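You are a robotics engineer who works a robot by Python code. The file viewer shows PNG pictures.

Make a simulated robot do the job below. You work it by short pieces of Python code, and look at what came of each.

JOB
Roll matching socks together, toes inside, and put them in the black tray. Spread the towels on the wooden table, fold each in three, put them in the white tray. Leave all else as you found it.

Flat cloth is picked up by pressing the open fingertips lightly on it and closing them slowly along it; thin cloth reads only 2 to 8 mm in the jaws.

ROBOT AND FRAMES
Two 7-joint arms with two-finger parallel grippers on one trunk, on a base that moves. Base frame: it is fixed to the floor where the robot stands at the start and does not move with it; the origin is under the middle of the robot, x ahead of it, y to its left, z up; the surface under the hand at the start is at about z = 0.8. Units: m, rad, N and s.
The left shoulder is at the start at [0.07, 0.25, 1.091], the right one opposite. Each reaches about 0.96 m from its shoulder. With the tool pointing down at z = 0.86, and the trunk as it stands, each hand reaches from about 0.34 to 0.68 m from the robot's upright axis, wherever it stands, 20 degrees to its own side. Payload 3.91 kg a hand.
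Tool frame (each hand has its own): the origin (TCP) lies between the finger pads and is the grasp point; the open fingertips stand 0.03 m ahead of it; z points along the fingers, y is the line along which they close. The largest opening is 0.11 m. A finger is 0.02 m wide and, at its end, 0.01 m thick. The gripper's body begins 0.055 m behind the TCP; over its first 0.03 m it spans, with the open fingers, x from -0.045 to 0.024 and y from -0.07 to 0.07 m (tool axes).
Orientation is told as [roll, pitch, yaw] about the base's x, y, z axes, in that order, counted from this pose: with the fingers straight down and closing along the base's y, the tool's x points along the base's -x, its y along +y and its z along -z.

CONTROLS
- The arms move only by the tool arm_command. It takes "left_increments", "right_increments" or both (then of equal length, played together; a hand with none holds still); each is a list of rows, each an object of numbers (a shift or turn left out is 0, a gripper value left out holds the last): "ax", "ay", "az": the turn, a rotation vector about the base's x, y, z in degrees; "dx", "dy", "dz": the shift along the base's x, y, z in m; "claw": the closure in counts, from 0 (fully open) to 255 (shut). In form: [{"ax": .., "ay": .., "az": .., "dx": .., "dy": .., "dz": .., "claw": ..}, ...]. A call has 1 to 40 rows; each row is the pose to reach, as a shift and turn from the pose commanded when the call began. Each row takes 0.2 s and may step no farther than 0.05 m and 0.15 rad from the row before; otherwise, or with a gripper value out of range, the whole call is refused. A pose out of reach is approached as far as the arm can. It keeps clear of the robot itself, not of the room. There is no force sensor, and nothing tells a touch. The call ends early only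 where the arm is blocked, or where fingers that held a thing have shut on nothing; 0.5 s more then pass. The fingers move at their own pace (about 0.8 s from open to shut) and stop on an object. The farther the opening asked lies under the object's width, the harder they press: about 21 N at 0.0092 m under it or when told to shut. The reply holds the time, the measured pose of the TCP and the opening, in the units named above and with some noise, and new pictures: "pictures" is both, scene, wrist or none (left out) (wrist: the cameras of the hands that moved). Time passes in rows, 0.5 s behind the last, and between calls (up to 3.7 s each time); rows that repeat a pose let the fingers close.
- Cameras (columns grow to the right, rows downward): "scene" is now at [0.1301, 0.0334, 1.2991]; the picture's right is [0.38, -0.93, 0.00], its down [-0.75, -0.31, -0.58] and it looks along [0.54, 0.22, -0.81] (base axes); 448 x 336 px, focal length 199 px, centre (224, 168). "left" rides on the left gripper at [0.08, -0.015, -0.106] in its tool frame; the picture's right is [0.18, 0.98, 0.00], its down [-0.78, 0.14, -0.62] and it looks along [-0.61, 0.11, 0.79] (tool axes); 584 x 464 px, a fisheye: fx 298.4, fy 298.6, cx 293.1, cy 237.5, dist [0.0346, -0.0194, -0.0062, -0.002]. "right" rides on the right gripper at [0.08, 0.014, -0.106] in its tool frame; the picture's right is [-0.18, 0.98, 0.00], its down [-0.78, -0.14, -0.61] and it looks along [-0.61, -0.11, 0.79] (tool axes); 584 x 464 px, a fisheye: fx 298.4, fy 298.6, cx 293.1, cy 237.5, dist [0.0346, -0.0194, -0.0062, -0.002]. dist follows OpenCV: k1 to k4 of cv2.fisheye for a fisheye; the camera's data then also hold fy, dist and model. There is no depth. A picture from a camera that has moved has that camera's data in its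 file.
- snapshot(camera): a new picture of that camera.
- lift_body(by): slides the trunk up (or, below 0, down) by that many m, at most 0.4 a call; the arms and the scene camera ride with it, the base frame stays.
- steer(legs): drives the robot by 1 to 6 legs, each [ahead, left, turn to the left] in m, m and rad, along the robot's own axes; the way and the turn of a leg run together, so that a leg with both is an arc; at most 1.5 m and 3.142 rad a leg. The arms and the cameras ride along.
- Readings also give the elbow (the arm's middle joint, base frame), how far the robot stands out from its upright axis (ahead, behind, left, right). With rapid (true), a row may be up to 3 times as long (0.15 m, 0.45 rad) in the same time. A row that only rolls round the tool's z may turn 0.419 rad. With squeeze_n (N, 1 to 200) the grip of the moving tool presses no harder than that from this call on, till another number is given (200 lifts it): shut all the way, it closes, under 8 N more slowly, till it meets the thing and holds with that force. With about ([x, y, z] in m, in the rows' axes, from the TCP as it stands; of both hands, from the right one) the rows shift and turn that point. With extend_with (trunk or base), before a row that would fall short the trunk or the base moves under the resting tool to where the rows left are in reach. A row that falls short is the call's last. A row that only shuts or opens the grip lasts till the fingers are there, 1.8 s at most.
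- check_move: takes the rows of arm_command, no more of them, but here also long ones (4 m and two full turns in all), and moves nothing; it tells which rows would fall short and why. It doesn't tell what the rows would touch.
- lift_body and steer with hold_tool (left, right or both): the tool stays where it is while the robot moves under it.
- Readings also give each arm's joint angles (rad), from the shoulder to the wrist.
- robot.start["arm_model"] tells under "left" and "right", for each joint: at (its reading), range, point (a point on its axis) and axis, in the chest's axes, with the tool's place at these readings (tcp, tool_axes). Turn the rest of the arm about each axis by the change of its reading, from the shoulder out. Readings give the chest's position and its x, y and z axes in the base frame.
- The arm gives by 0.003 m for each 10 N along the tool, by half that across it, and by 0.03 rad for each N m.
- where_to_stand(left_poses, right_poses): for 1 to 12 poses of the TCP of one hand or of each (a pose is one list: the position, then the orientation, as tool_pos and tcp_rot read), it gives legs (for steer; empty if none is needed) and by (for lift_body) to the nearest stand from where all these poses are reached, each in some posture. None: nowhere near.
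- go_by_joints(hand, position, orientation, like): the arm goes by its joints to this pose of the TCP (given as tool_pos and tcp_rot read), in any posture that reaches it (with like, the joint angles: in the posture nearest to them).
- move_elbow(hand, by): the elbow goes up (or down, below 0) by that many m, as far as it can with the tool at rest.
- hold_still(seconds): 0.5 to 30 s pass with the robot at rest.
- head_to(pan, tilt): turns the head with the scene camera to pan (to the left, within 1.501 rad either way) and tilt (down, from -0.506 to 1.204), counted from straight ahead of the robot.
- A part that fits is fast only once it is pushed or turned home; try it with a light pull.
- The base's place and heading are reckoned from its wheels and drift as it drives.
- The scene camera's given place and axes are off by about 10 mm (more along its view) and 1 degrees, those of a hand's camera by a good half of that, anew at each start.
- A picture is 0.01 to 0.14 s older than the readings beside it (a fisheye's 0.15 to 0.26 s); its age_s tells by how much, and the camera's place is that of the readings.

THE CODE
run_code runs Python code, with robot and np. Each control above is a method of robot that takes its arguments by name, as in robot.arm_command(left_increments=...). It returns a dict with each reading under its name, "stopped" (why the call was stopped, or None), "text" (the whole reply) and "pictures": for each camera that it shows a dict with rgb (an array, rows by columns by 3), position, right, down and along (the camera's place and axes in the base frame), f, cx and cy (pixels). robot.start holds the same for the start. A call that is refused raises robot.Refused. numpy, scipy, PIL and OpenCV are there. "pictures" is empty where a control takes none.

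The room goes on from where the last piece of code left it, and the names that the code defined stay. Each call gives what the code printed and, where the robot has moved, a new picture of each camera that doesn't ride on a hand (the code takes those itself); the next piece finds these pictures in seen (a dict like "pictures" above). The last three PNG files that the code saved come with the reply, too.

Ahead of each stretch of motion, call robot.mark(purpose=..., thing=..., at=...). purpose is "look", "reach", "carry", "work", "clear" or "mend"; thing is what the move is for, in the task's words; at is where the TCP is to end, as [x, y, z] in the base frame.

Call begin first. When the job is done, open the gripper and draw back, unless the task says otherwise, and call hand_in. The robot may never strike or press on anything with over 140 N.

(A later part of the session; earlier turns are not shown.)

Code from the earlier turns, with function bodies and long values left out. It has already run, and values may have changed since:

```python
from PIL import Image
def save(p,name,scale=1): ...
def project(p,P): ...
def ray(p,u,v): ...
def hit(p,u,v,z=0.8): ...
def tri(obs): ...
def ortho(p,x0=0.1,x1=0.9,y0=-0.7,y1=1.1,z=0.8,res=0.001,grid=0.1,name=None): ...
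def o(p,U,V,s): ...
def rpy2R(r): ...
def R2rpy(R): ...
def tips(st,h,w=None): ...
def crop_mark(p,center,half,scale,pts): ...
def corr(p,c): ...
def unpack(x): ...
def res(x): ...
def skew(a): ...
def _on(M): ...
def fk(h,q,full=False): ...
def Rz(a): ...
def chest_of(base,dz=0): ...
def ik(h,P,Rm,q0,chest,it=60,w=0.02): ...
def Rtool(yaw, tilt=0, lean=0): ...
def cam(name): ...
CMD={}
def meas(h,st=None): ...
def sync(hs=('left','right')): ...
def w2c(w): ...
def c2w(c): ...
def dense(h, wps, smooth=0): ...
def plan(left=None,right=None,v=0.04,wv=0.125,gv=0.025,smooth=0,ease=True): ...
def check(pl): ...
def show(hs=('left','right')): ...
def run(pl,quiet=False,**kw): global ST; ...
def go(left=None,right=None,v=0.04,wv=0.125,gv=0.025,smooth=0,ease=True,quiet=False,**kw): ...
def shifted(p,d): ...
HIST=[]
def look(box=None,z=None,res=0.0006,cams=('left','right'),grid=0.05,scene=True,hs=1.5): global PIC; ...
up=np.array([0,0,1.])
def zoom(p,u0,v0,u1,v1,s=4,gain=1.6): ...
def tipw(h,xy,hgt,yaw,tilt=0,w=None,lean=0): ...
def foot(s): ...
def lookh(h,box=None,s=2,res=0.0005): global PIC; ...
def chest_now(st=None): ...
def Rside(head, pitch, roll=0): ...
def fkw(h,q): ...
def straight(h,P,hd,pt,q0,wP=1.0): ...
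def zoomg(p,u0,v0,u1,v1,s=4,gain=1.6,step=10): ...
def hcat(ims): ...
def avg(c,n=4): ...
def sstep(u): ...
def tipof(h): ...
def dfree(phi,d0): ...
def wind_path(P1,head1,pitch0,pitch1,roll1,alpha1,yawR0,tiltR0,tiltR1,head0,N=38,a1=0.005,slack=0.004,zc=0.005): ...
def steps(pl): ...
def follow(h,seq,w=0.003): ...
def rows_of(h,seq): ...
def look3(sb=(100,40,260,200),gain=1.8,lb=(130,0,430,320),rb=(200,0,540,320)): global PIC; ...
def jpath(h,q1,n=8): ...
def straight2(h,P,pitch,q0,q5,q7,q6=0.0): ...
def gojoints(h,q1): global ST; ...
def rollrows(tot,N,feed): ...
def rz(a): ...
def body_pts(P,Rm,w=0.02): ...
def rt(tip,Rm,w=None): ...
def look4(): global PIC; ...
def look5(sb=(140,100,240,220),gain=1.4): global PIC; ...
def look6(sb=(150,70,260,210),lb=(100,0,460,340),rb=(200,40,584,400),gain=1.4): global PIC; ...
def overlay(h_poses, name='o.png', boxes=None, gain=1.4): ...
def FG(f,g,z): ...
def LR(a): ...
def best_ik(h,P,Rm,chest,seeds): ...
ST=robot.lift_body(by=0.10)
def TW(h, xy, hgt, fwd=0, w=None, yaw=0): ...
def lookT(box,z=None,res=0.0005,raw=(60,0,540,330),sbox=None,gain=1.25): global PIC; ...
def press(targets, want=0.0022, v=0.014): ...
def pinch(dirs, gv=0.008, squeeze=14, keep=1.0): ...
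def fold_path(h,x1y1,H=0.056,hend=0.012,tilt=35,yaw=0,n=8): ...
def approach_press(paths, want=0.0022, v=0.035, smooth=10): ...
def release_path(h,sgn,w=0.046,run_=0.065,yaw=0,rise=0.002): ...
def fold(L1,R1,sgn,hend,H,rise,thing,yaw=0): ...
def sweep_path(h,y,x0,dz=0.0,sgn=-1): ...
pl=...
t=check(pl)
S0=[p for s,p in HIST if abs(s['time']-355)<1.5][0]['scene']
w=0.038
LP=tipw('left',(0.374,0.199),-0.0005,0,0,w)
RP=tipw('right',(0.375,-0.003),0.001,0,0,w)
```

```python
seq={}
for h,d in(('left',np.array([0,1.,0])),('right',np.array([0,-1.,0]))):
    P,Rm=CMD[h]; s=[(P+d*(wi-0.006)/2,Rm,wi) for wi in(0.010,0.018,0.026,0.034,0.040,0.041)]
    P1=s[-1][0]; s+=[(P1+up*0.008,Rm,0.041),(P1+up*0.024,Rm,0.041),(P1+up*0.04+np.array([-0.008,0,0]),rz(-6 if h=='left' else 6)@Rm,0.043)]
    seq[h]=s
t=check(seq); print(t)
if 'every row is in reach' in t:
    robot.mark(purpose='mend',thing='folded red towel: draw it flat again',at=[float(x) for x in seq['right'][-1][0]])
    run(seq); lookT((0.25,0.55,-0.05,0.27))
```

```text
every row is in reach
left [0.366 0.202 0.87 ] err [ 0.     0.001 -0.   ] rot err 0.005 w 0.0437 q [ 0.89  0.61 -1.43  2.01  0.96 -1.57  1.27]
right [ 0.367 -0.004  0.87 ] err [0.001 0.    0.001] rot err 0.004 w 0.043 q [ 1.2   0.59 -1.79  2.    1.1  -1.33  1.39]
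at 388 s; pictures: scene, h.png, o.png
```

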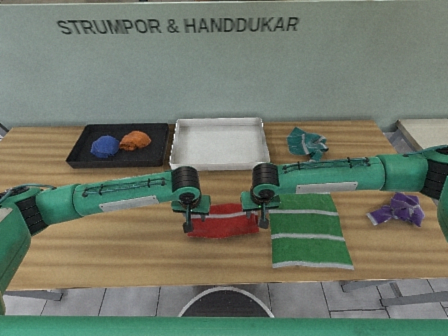

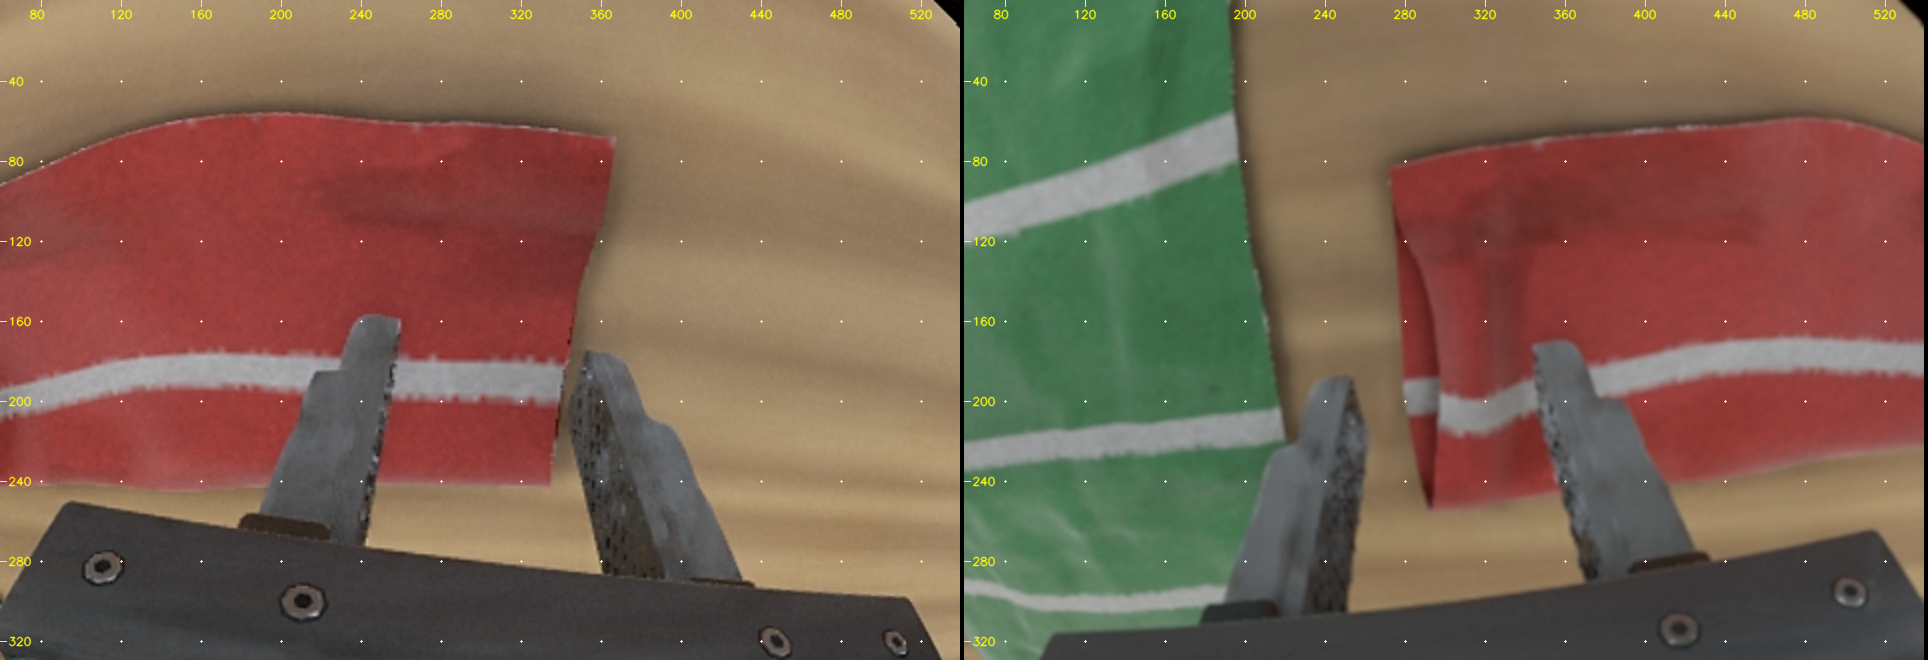

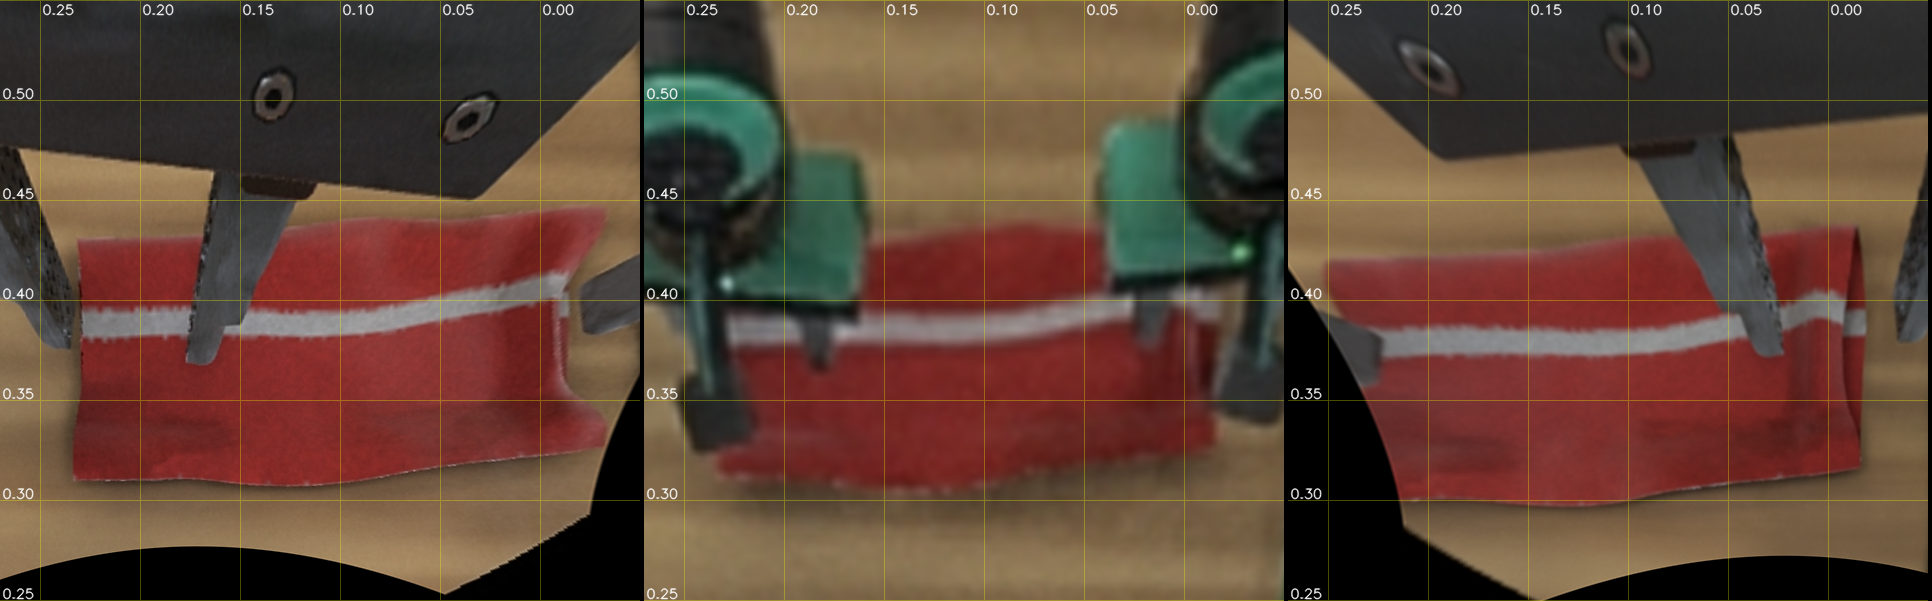

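```python
w=0.048
LP=TW('left',(0.324,0.198),0.0,-1.5,w); RP=TW('right',(0.326,0.015),0.0018,-1.5,w)
robot.mark(purpose='reach',thing='folded red towel: its folded edge',at=[float(x) for x in RP[0]])
approach_press({'left':[tipw('left',(0.33,0.2),0.048,-85,0,w),LP],'right':[tipw('right',(0.332,0.012),0.048,85,0,w),RP]})
pinch({'left':(1,0,0),'right':(1,0,0)},gv=0.008,squeeze=14)
lookT((0.25,0.55,-0.05,0.27))
```

```text
press {'left': 0.0015, 'right': 0.0012} {'left': 0.832, 'right': 0.8317}
left [0.346 0.198 0.832] err [0.    0.    0.002] rot err 0.006 w 0.0101 q [ 1.03  0.6  -1.72  1.98  1.   -1.37 -0.08]
right [0.348 0.015 0.832] err [0.    0.    0.001] rot err 0.004 w 0.0025 q [ 1.31  0.47 -2.04  1.95  1.13 -1.14  0.04]
at 394 s; pictures: scene, h.png, o.png
```

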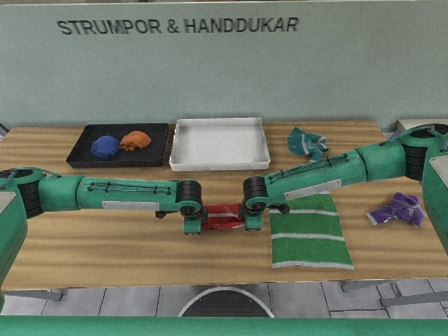

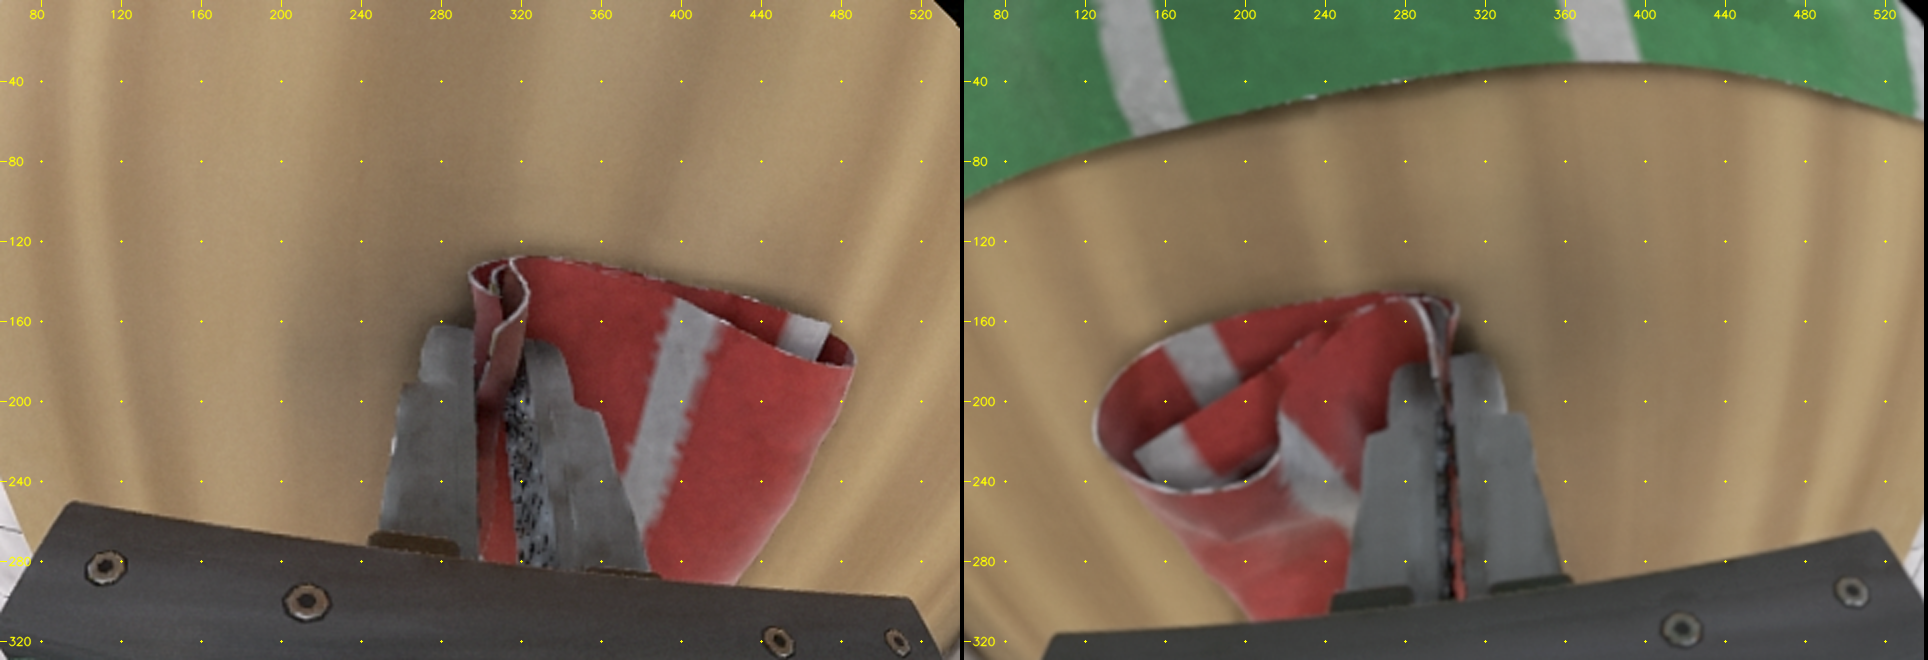

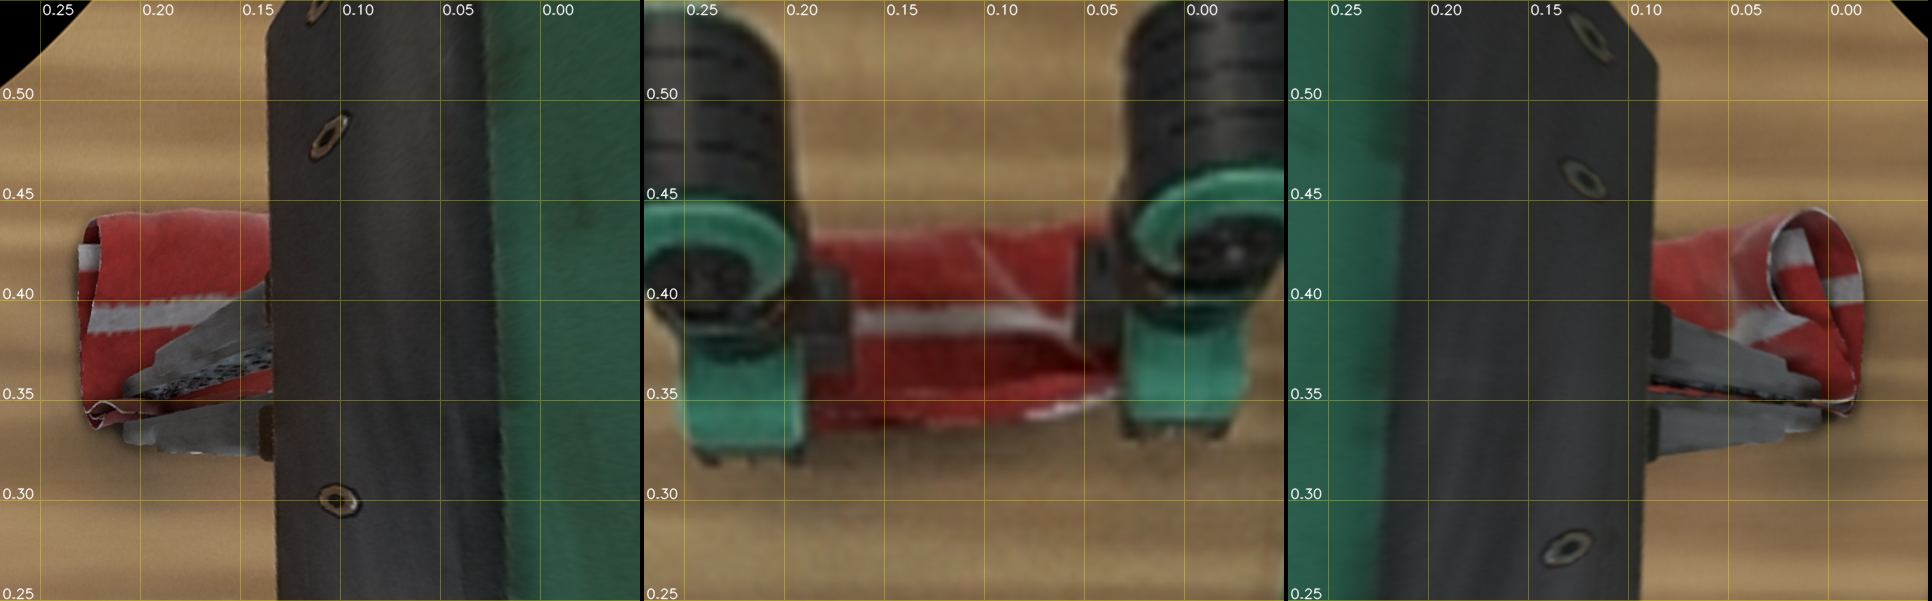

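```python
PIC={c:avg(c,4) for c in('scene','left','right')}
Image.fromarray(hcat([zoomg(PIC['left'],260,110,500,290,4,1.3,20),zoomg(PIC['right'],115,130,345,310,4,1.3,20)])).save('h.png')
print(ST['text'][:900])
```

```text
time: 394.2
left_tool_pos: [0.3458, 0.1981, 0.832]
left_tcp_rot: [-0.024, 0.004, -1.567]
left_gripper_width: 0.0101
left_joint angles: [1.035, 0.595, -1.717, 1.979, 0.995, -1.367, -0.08]
left_elbow: [0.302, 0.5551, 1.1111]
right_tool_pos: [0.3479, 0.0154, 0.8319]
right_tcp_rot: [0.028, 0.0, 1.574]
right_gripper_width: 0.0025
right_joint angles: [1.309, 0.468, -2.035, 1.946, 1.127, -1.141, 0.044]
right_elbow: [0.3521, -0.3181, 1.1848]
left joints allow a turn about the tool's z of: [3.316, -4.363]
right joints allow a turn about the tool's z of: [4.189, -3.316]
trunk travel left (down, up): [-0.724, 0.216]
robot x, y, heading: [-0.0642, 0.1009, -0.002]
stands out: [0.5, 0.29, 0.53, 0.49]
chest position: [-0.0606, 0.1004, 1.2879]
chest axes: [[1.0, -0.0091, -0.003], [0.0091, 1.0, 0.0], [0.003, 0.0, 1.0]]
head pan, tilt: [0.0, 0.951]
at 394 s; pictures: h.png
```

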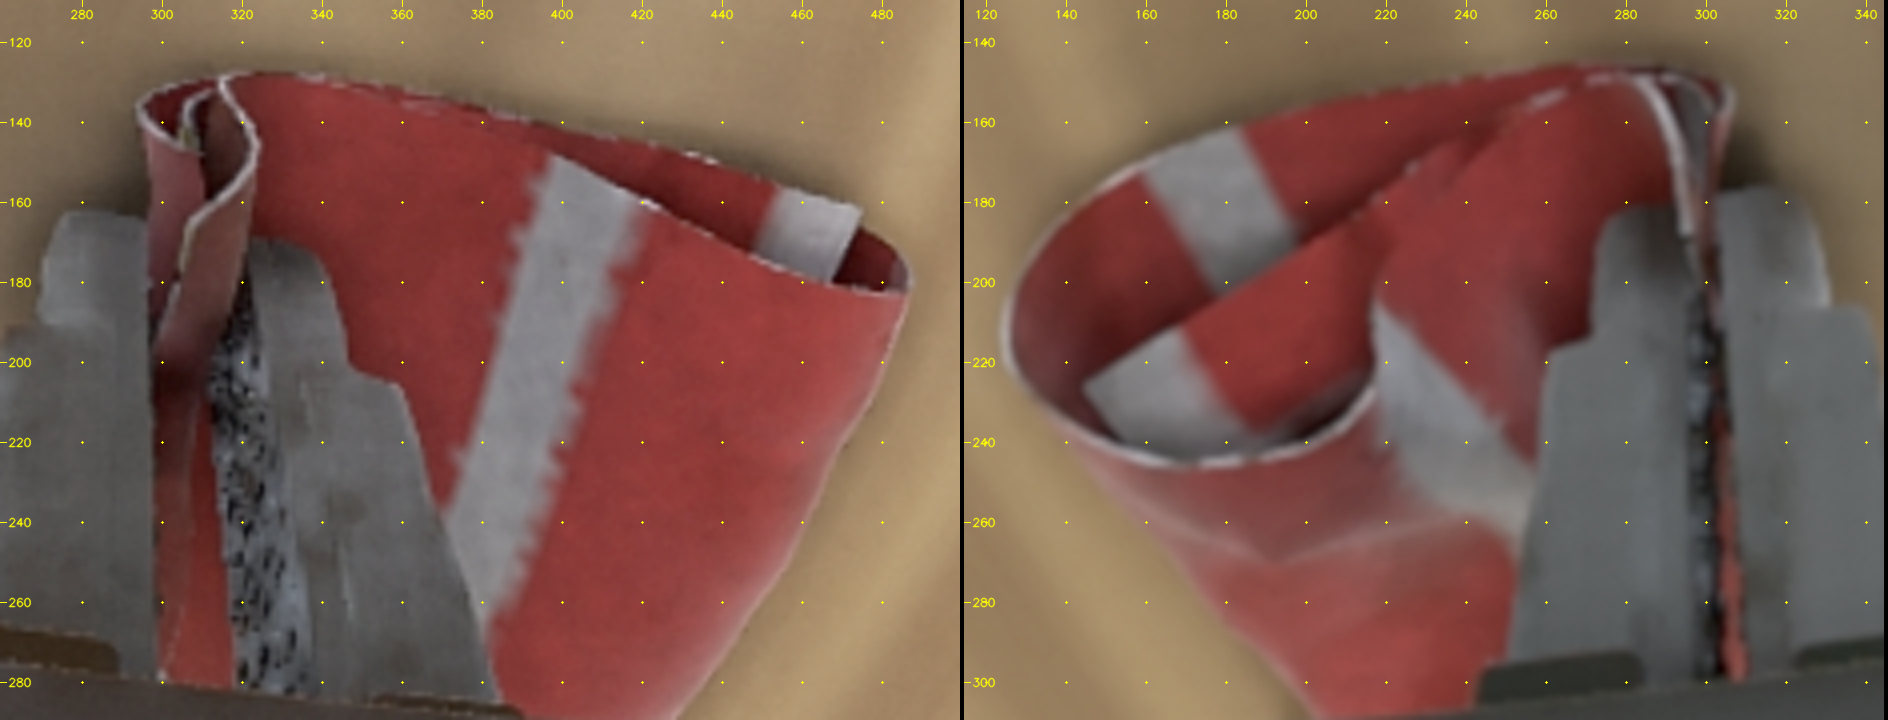

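```python
robot.mark(purpose='carry',thing='folded red towel to the white tray',at=[0.75,0.03,0.85])
run({h:[(CMD[h][0]+up*0.0035,CMD[h][1],0.0),(CMD[h][0]+up*0.0045,CMD[h][1],0.0)] for h in('left','right')},squeeze_n=18)
wl,wr=ST['left_gripper_width'],ST['right_gripper_width']
if 0.0018<wl<0.006 and 0.0018<wr<0.006:
    def lift_path(h,y,dy): return [TW(h,(0.36,y),0.045,5,0.0),TW(h,(0.405,y+dy*0.1),0.10,14,0.0),TW(h,(0.47,y+dy*0.3),0.165,22,0.0)]
    pl=plan(left=lift_path('left',0.198,0.025),right=lift_path('right',0.014,0.021),v=0.028,smooth=8); t=check(pl); print(len(pl['left']),t)
    if 'every row is in reach' in t: run(pl)
lookT((0.25,0.55,-0.05,0.27))
```

```text
left [0.346 0.199 0.835] err [0.    0.001 0.   ] rot err 0.000 w 0.0023 q [ 1.04  0.6  -1.71  1.99  1.   -1.37 -0.08]
right [0.348 0.015 0.835] err [-0.  0.  0.] rot err 0.004 w 0.0023 q [ 1.31  0.47 -2.03  1.96  1.13 -1.14  0.04]
9 every row is in reach
left [0.459 0.206 0.994] err [0.    0.001 0.   ] rot err 0.007 w 0.0023 q [ 1.29  0.65 -1.6   2.1   0.89 -1.48 -0.06]
right [0.459 0.021 0.992] err [0.001 0.    0.001] rot err 0.006 w 0.0023 q [ 1.59  0.5  -1.94  2.05  1.01 -1.27  0.11]
at 398 s; pictures: scene, h.png, o.png
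```

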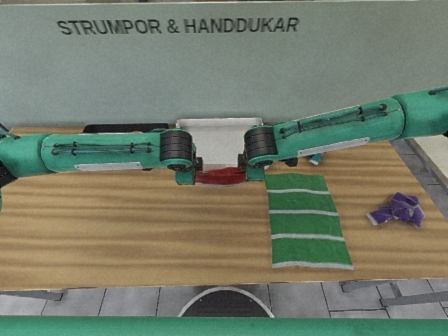

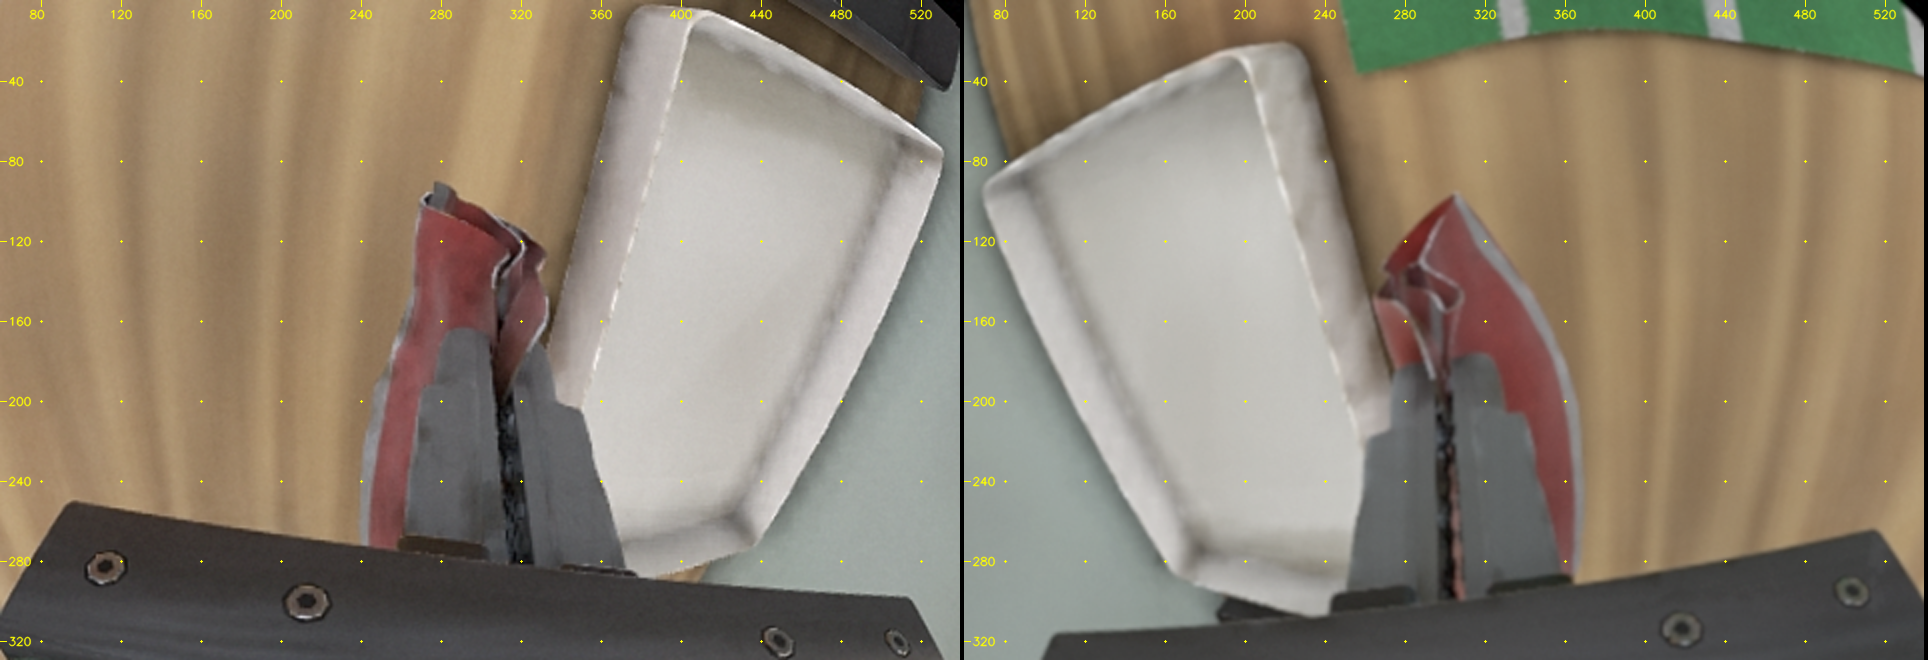

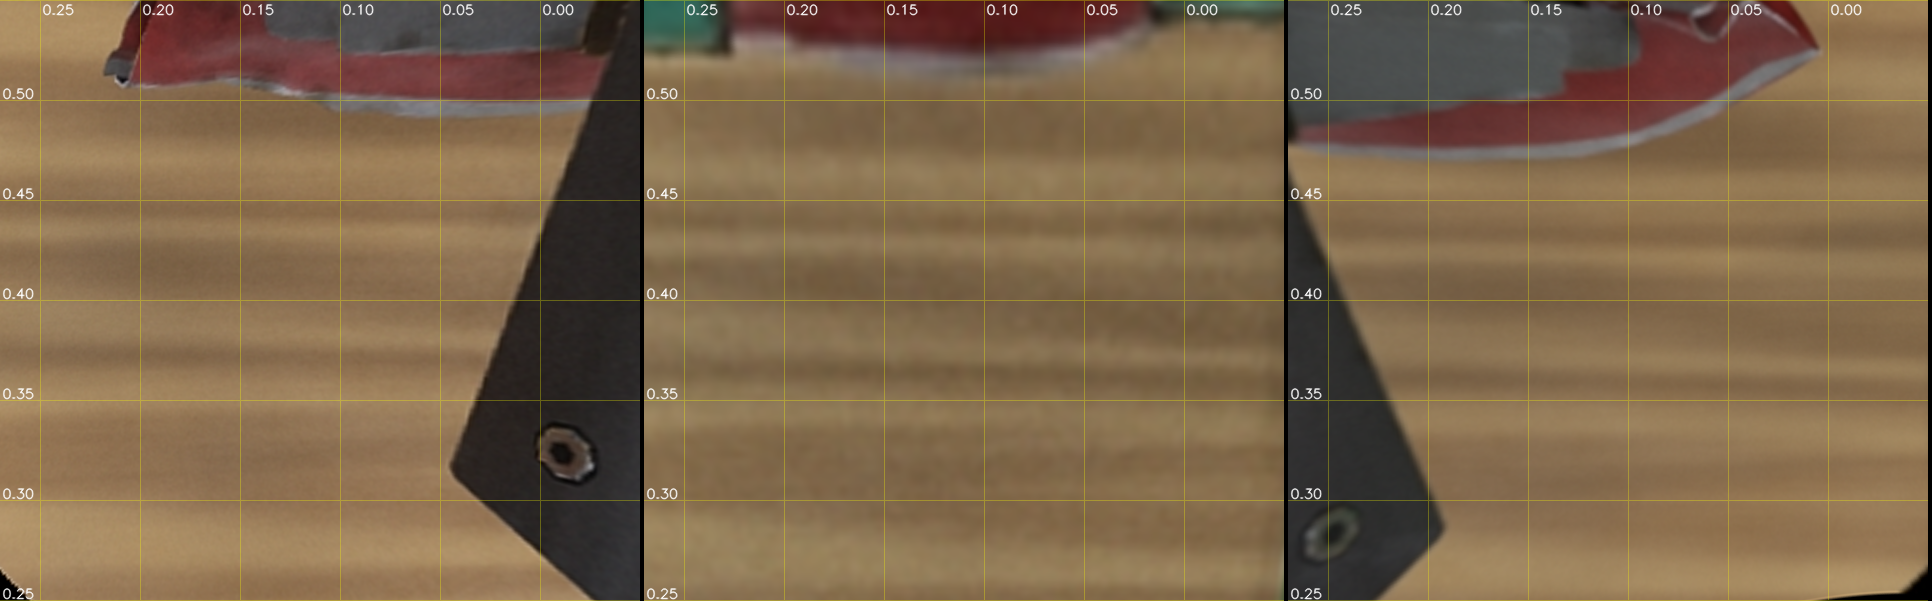

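```python
def onplane(p,u,v,axis,val):
    d=ray(p,u,v); o_=np.array(p['position']); d=d[1] if isinstance(d,tuple) else d
    return o_+d*(val-o_[axis])/d[axis]
for y in(0.235,0.24): print('L bottom',onplane(PIC['left'],273,97,1,y).round(3))
for y in(-0.012,-0.005,0.0): print('R bottom',onplane(PIC['right'],304,97,1,y).round(3))
print(tipof('left'),tipof('right'))
print('tray far floor corners L',[hit(PIC['left'],u,v,0.806).round(3) for u,v in((510,82),(430,260))],'R',[hit(PIC['right'],u,v,0.806).round(3) for u,v in((93,93),(172,272))])
print('tray rim L',[hit(PIC['left'],u,v,0.853).round(3) for u,v in((531,76),(436,270),(405,10),(365,140))],'R',[hit(PIC['right'],u,v,0.853).round(3) for u,v in((70,92),(167,288),(200,29),(240,150))])
Image.fromarray(hcat([zoomg(PIC['left'],230,80,370,290,5,1.3,20),zoomg(PIC['right'],240,85,380,295,5,1.3,20),zoomg(PIC['scene'],180,150,270,200,5,1.3,10)])).save('h.png')
```

```text
L bottom [0.469 0.235 0.91 ]
L bottom [0.46  0.24  0.932]
R bottom [ 0.495 -0.012  0.881]
R bottom [ 0.508 -0.005  0.848]
R bottom [0.517 0.    0.825]
[0.47  0.206 0.966] [0.47  0.02  0.964]
tray far floor corners L [array([0.906, 0.315, 0.806]), array([ 0.915, -0.083,  0.806])] R [array([ 0.862, -0.066,  0.806]), array([0.878, 0.318, 0.806])]
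tray rim L [array([0.881, 0.337, 0.853]), array([ 0.871, -0.058,  0.853]), array([0.598, 0.324, 0.853]), array([0.593, 0.189, 0.853])] R [array([ 0.846, -0.083,  0.853]), array([0.848, 0.31 , 0.853]), array([ 0.589, -0.082,  0.853]), array([0.581, 0.039, 0.853])]
at 398 s; pictures: h.png
```

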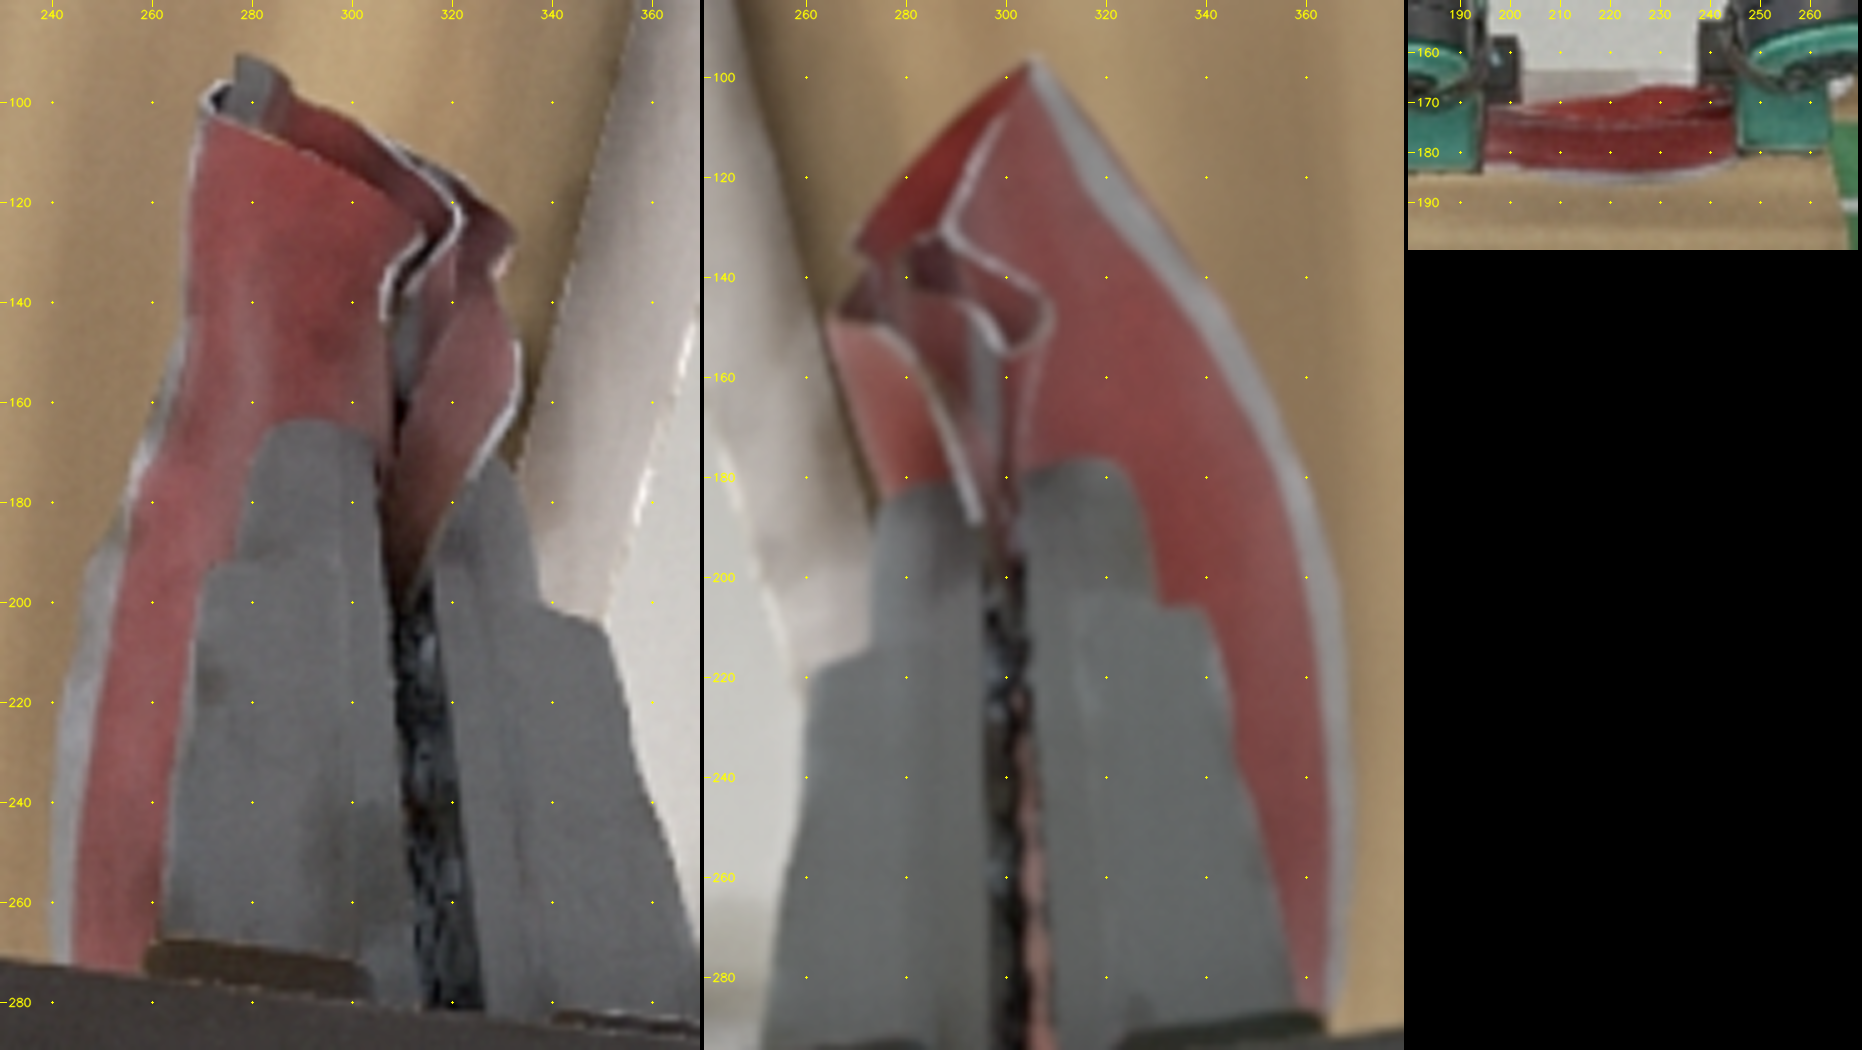

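```python
robot.mark(purpose='carry',thing='folded red towel to the white tray',at=[0.746,0.037,0.84])
ST=robot.steer(legs=[[0.08,0.0,0.0]]); sync(); print(ST['stopped'],ST['robot x, y, heading']); show()
yl,yr=tipof('left')[1],tipof('right')[1]; span=0.186; yc=0.128
def lay_far(h,y,h0=0.0,x0=0.0,yaw=0):
    dxr=0.0 if h=='left' else 0.0
    return [TW(h,(0.70+x0,y),0.165+h0*0.3,32,0.0,yaw),TW(h,(0.83+x0,y),0.135+h0,40,0.0,yaw),TW(h,(0.845+x0,y),0.105+h0,40,0.0,yaw),TW(h,(0.812+x0,y),0.086+h0,40,0.0,yaw),TW(h,(0.782+x0,y),0.055+h0,40,0.0,yaw),TW(h,(0.766+x0,y),0.019+h0,40,0.0,yaw)]
pl=plan(left=lay_far('left',yc+span/2),right=lay_far('right',yc-span/2),v=0.03,smooth=8); t=check(pl); print(len(pl['left']),t)
if 'every row is in reach' in t:
    run(pl); lookT((0.58,0.9,-0.03,0.29),z=0.81)
```

```text
None [0.0173, 0.1005, -0.01]
left [0.539 0.206 0.994] err [0. 0. 0.] rot err 0.000 w 0.0023 q [ 1.29  0.65 -1.6   2.1   0.89 -1.48 -0.06]
right [0.539 0.021 0.992] err [0. 0. 0.] rot err 0.000 w 0.0023 q [ 1.59  0.5  -1.94  2.06  1.01 -1.27  0.12]
16 every row is in reach
left [0.747 0.221 0.842] err [-0. -0. -0.] rot err 0.002 w 0.0023 q [ 1.11  0.45 -1.65  1.36  0.47 -0.94 -0.21]
right [0.746 0.035 0.84 ] err [-0.     0.    -0.001] rot err 0.007 w 0.0023 q [ 1.3   0.26 -1.98  1.28  0.6  -0.87  0.03]
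at 404 s; pictures: scene, h.png, o.png
```

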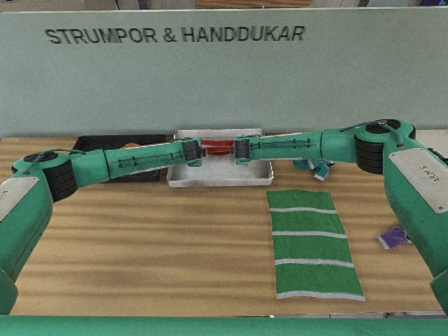

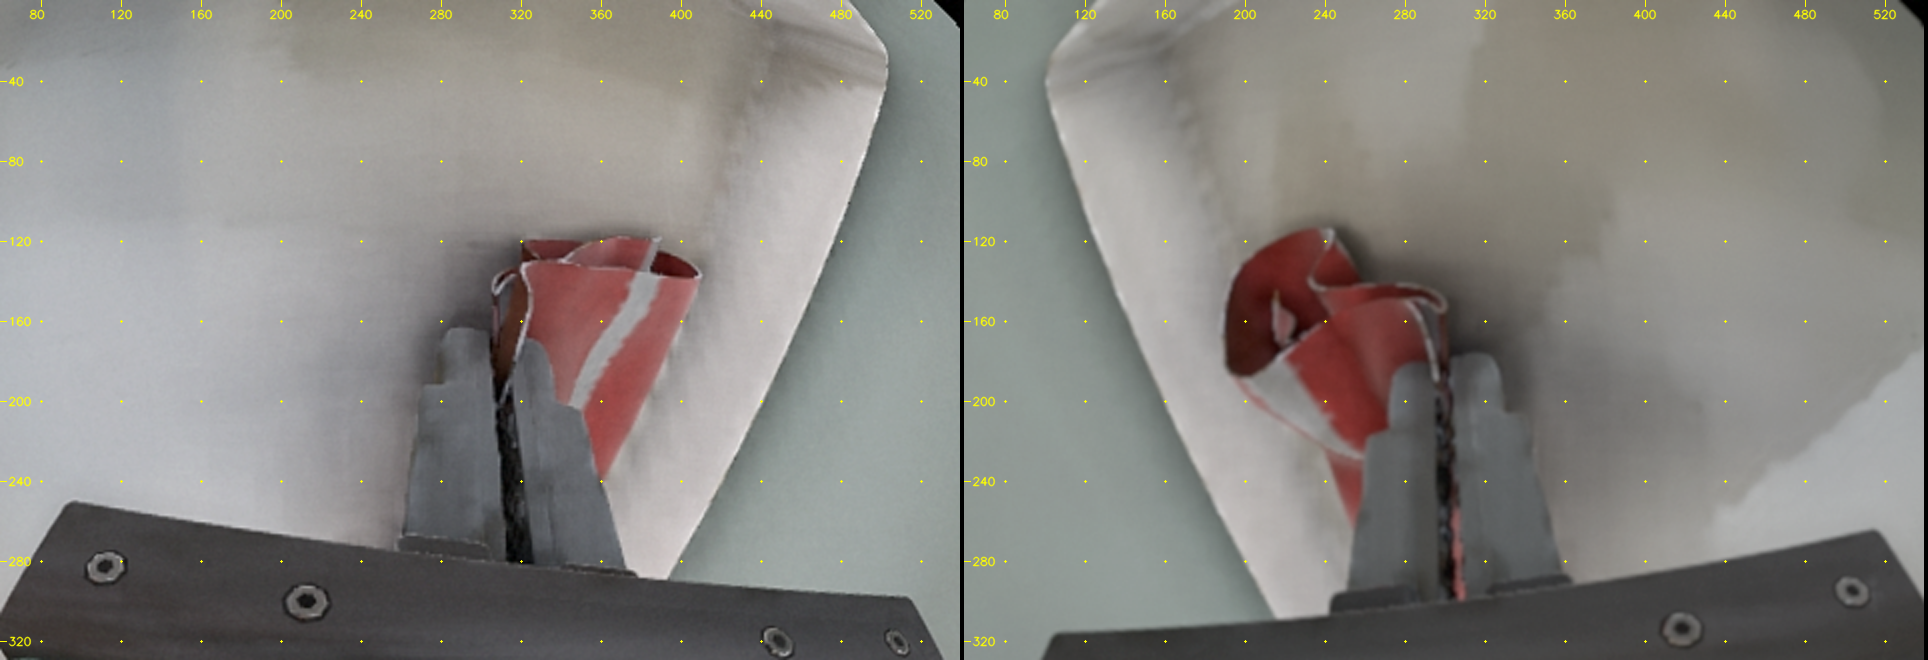

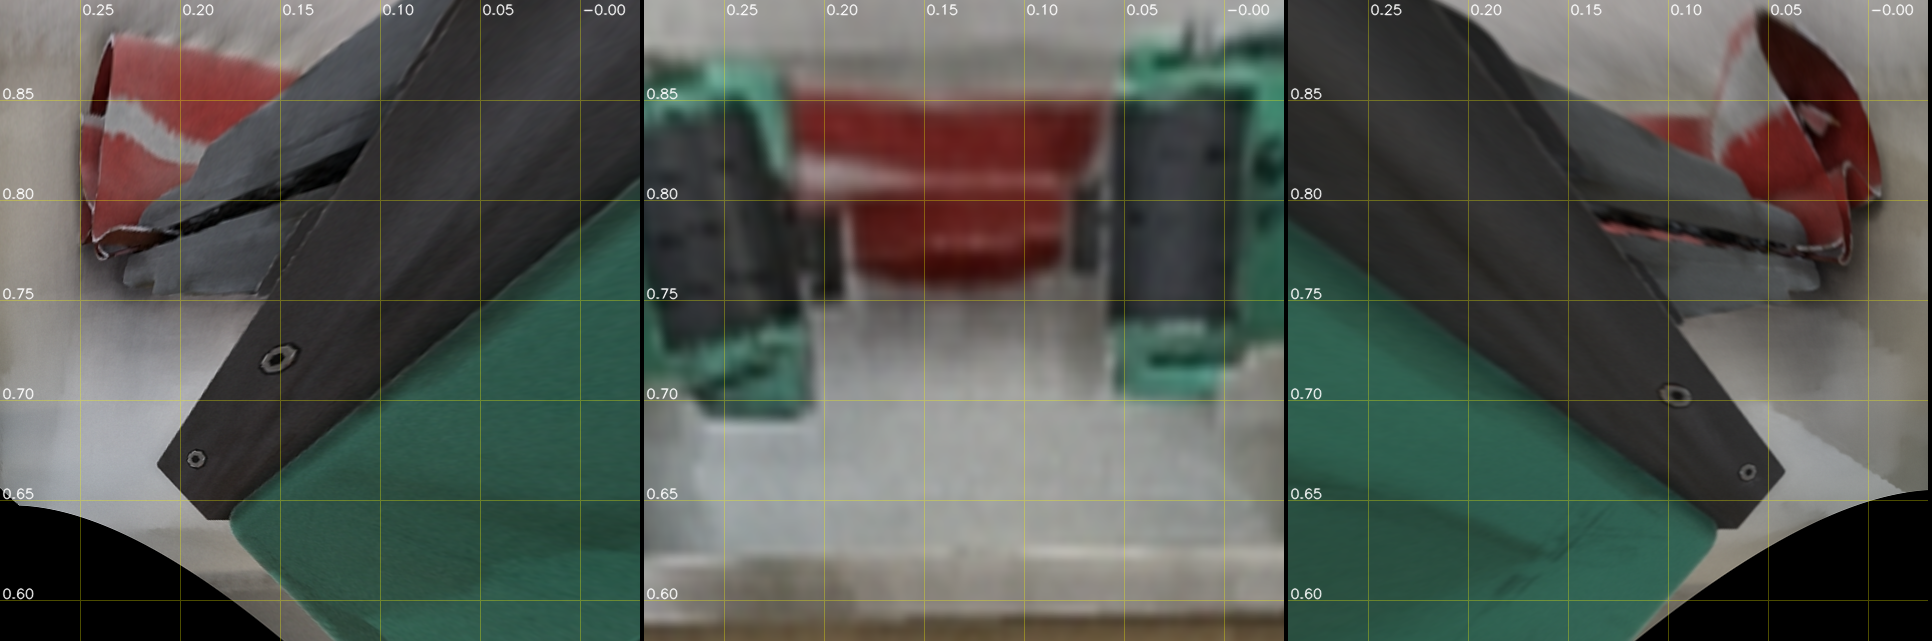

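```python
pl=plan(left=[TW('left',(0.731,yc+span/2+0.001),0.018,28,0.0)],right=[TW('right',(0.731,yc-span/2-0.001),0.018,28,0.0)],v=0.012,wv=0.07); t=check(pl); print(len(pl['left']),t)
if 'every row is in reach' in t:
    run(pl); lookT((0.58,0.9,-0.03,0.29),z=0.81)
    Image.fromarray(hcat([zoomg(PIC['left'],270,90,470,290,4,1.3,20),zoomg(PIC['right'],150,95,350,295,4,1.3,20)])).save('h.png')
```

```text
4 every row is in reach
left [0.717 0.221 0.845] err [ 0.    -0.001  0.   ] rot err 0.007 w 0.0023 q [ 1.14  0.47 -1.64  1.4   0.74 -1.03 -0.35]
right [0.717 0.035 0.843] err [0.    0.001 0.   ] rot err 0.007 w 0.0023 q [ 1.35  0.28 -1.98  1.32  0.9  -0.91 -0.14]
at 405 s; pictures: scene, o.png, h.png
```

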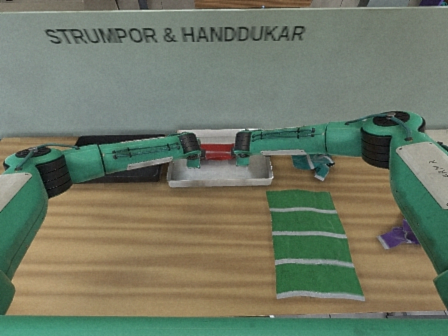

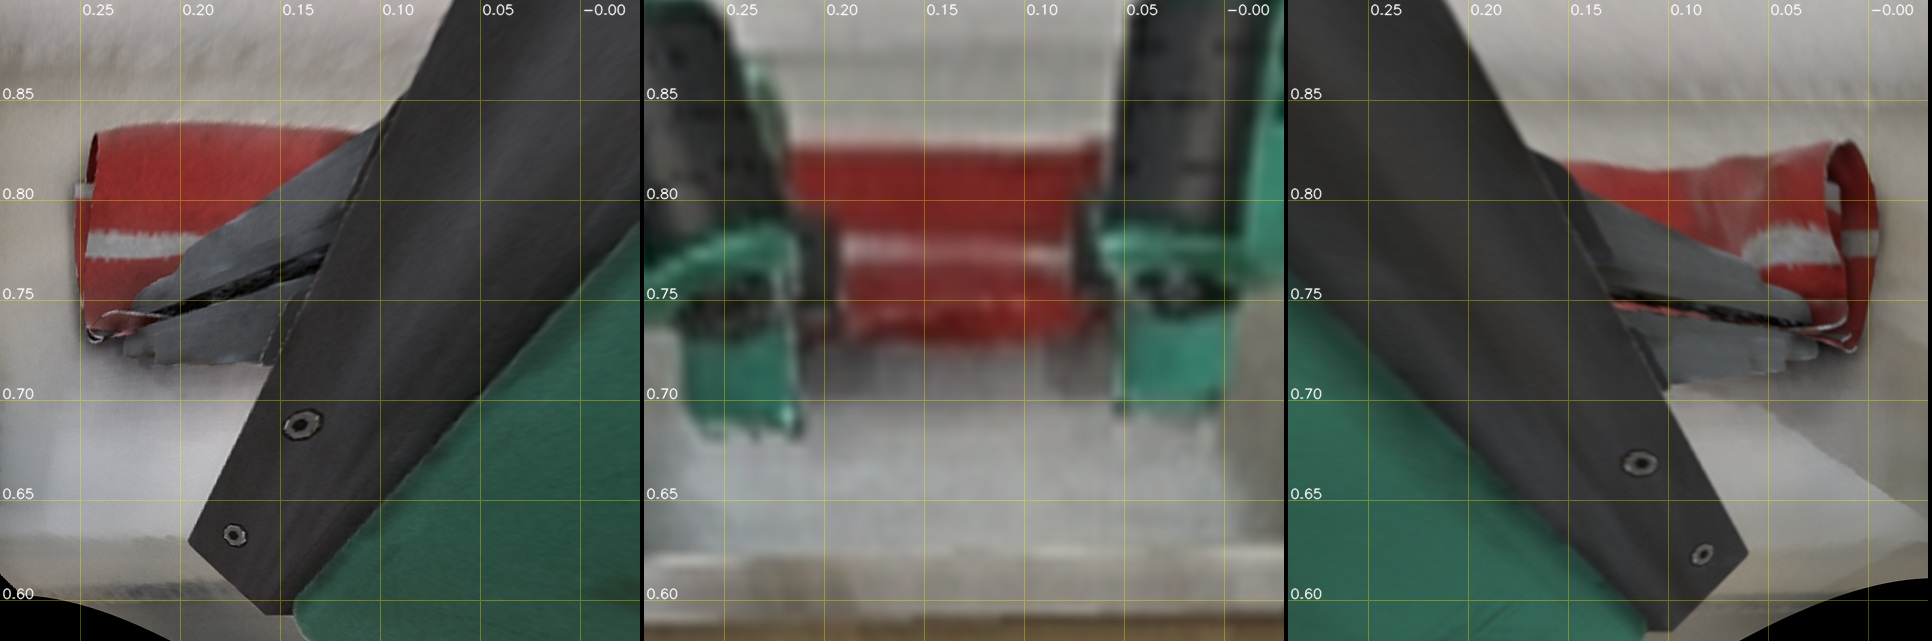

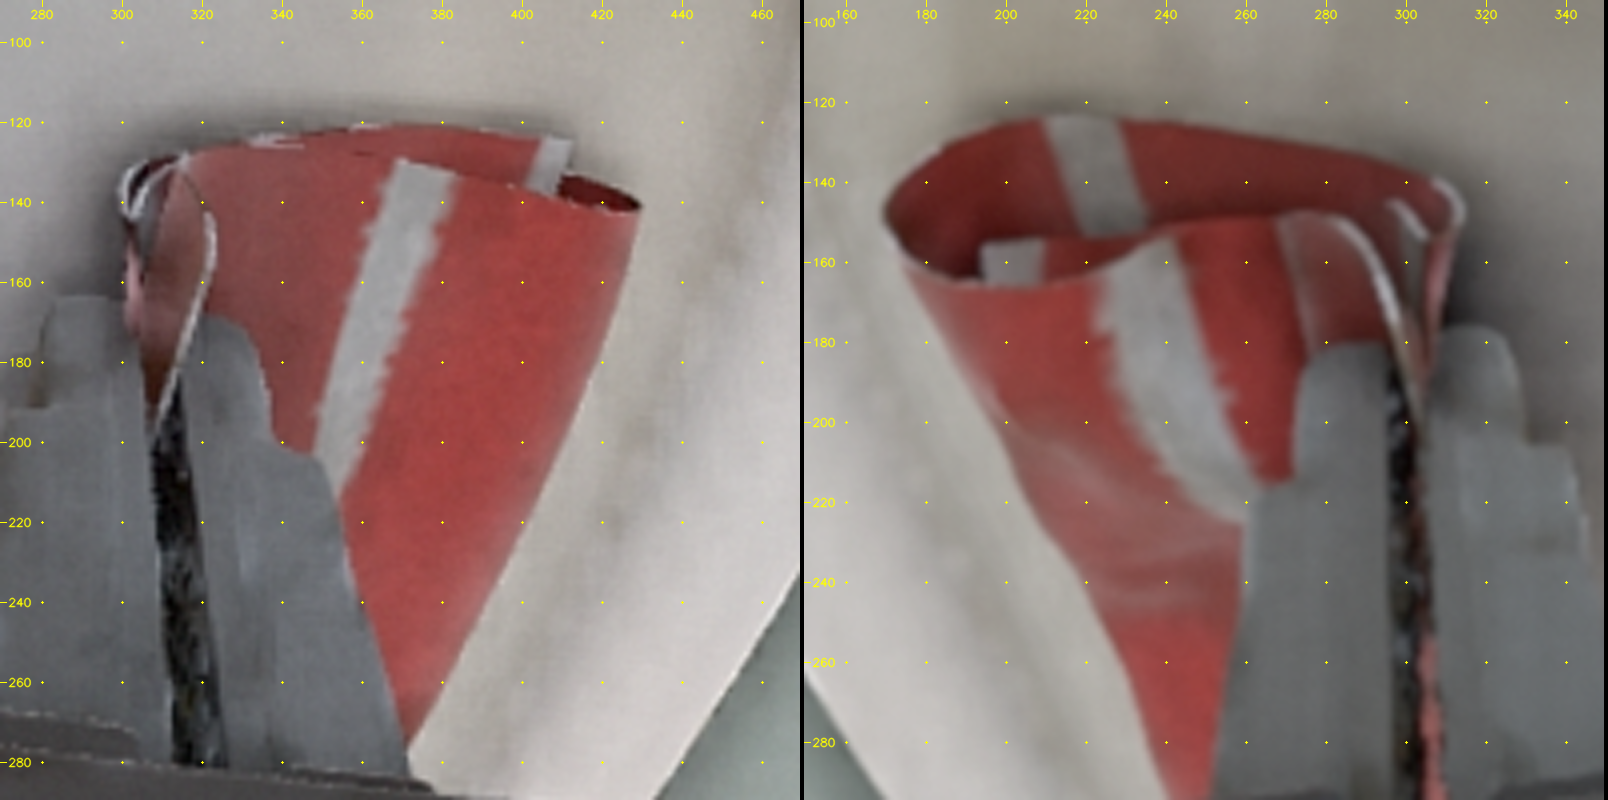

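```python
def let_go_tray(sgn=-1,w=0.022,rise=0.0):
    seq={}
    for h in('left','right'):
        P,Rm=CMD[h]; f=np.array([sgn,0,0.])
        seq[h]=[(P,Rm,w)]+[(P+f*a+up*(z+rise*a/0.05),Rm,w) for a,z in((0.008,0.002),(0.022,0.004),(0.038,0.007),(0.052,0.014),(0.066,0.036),(0.085,0.066))]
    return seq
seq=let_go_tray(); t=check(seq); print(t)
if 'every row is in reach' in t:
    robot.mark(purpose='clear',thing='folded red towel in the white tray',at=[float(x) for x in seq['right'][-1][0]])
    run(seq); lookT((0.58,0.9,-0.03,0.29),z=0.815)
```

```text
every row is in reach
left [0.631 0.221 0.911] err [-0.001 -0.001  0.001] rot err 0.002 w 0.0223 q [ 1.19  0.6  -1.64  1.8   0.7  -1.25 -0.19]
right [0.631 0.035 0.909] err [-0.001  0.001 -0.   ] rot err 0.006 w 0.0223 q [ 1.46  0.39 -1.99  1.72  0.84 -1.11  0.05]
at 408 s; pictures: scene, h.png, o.png
```

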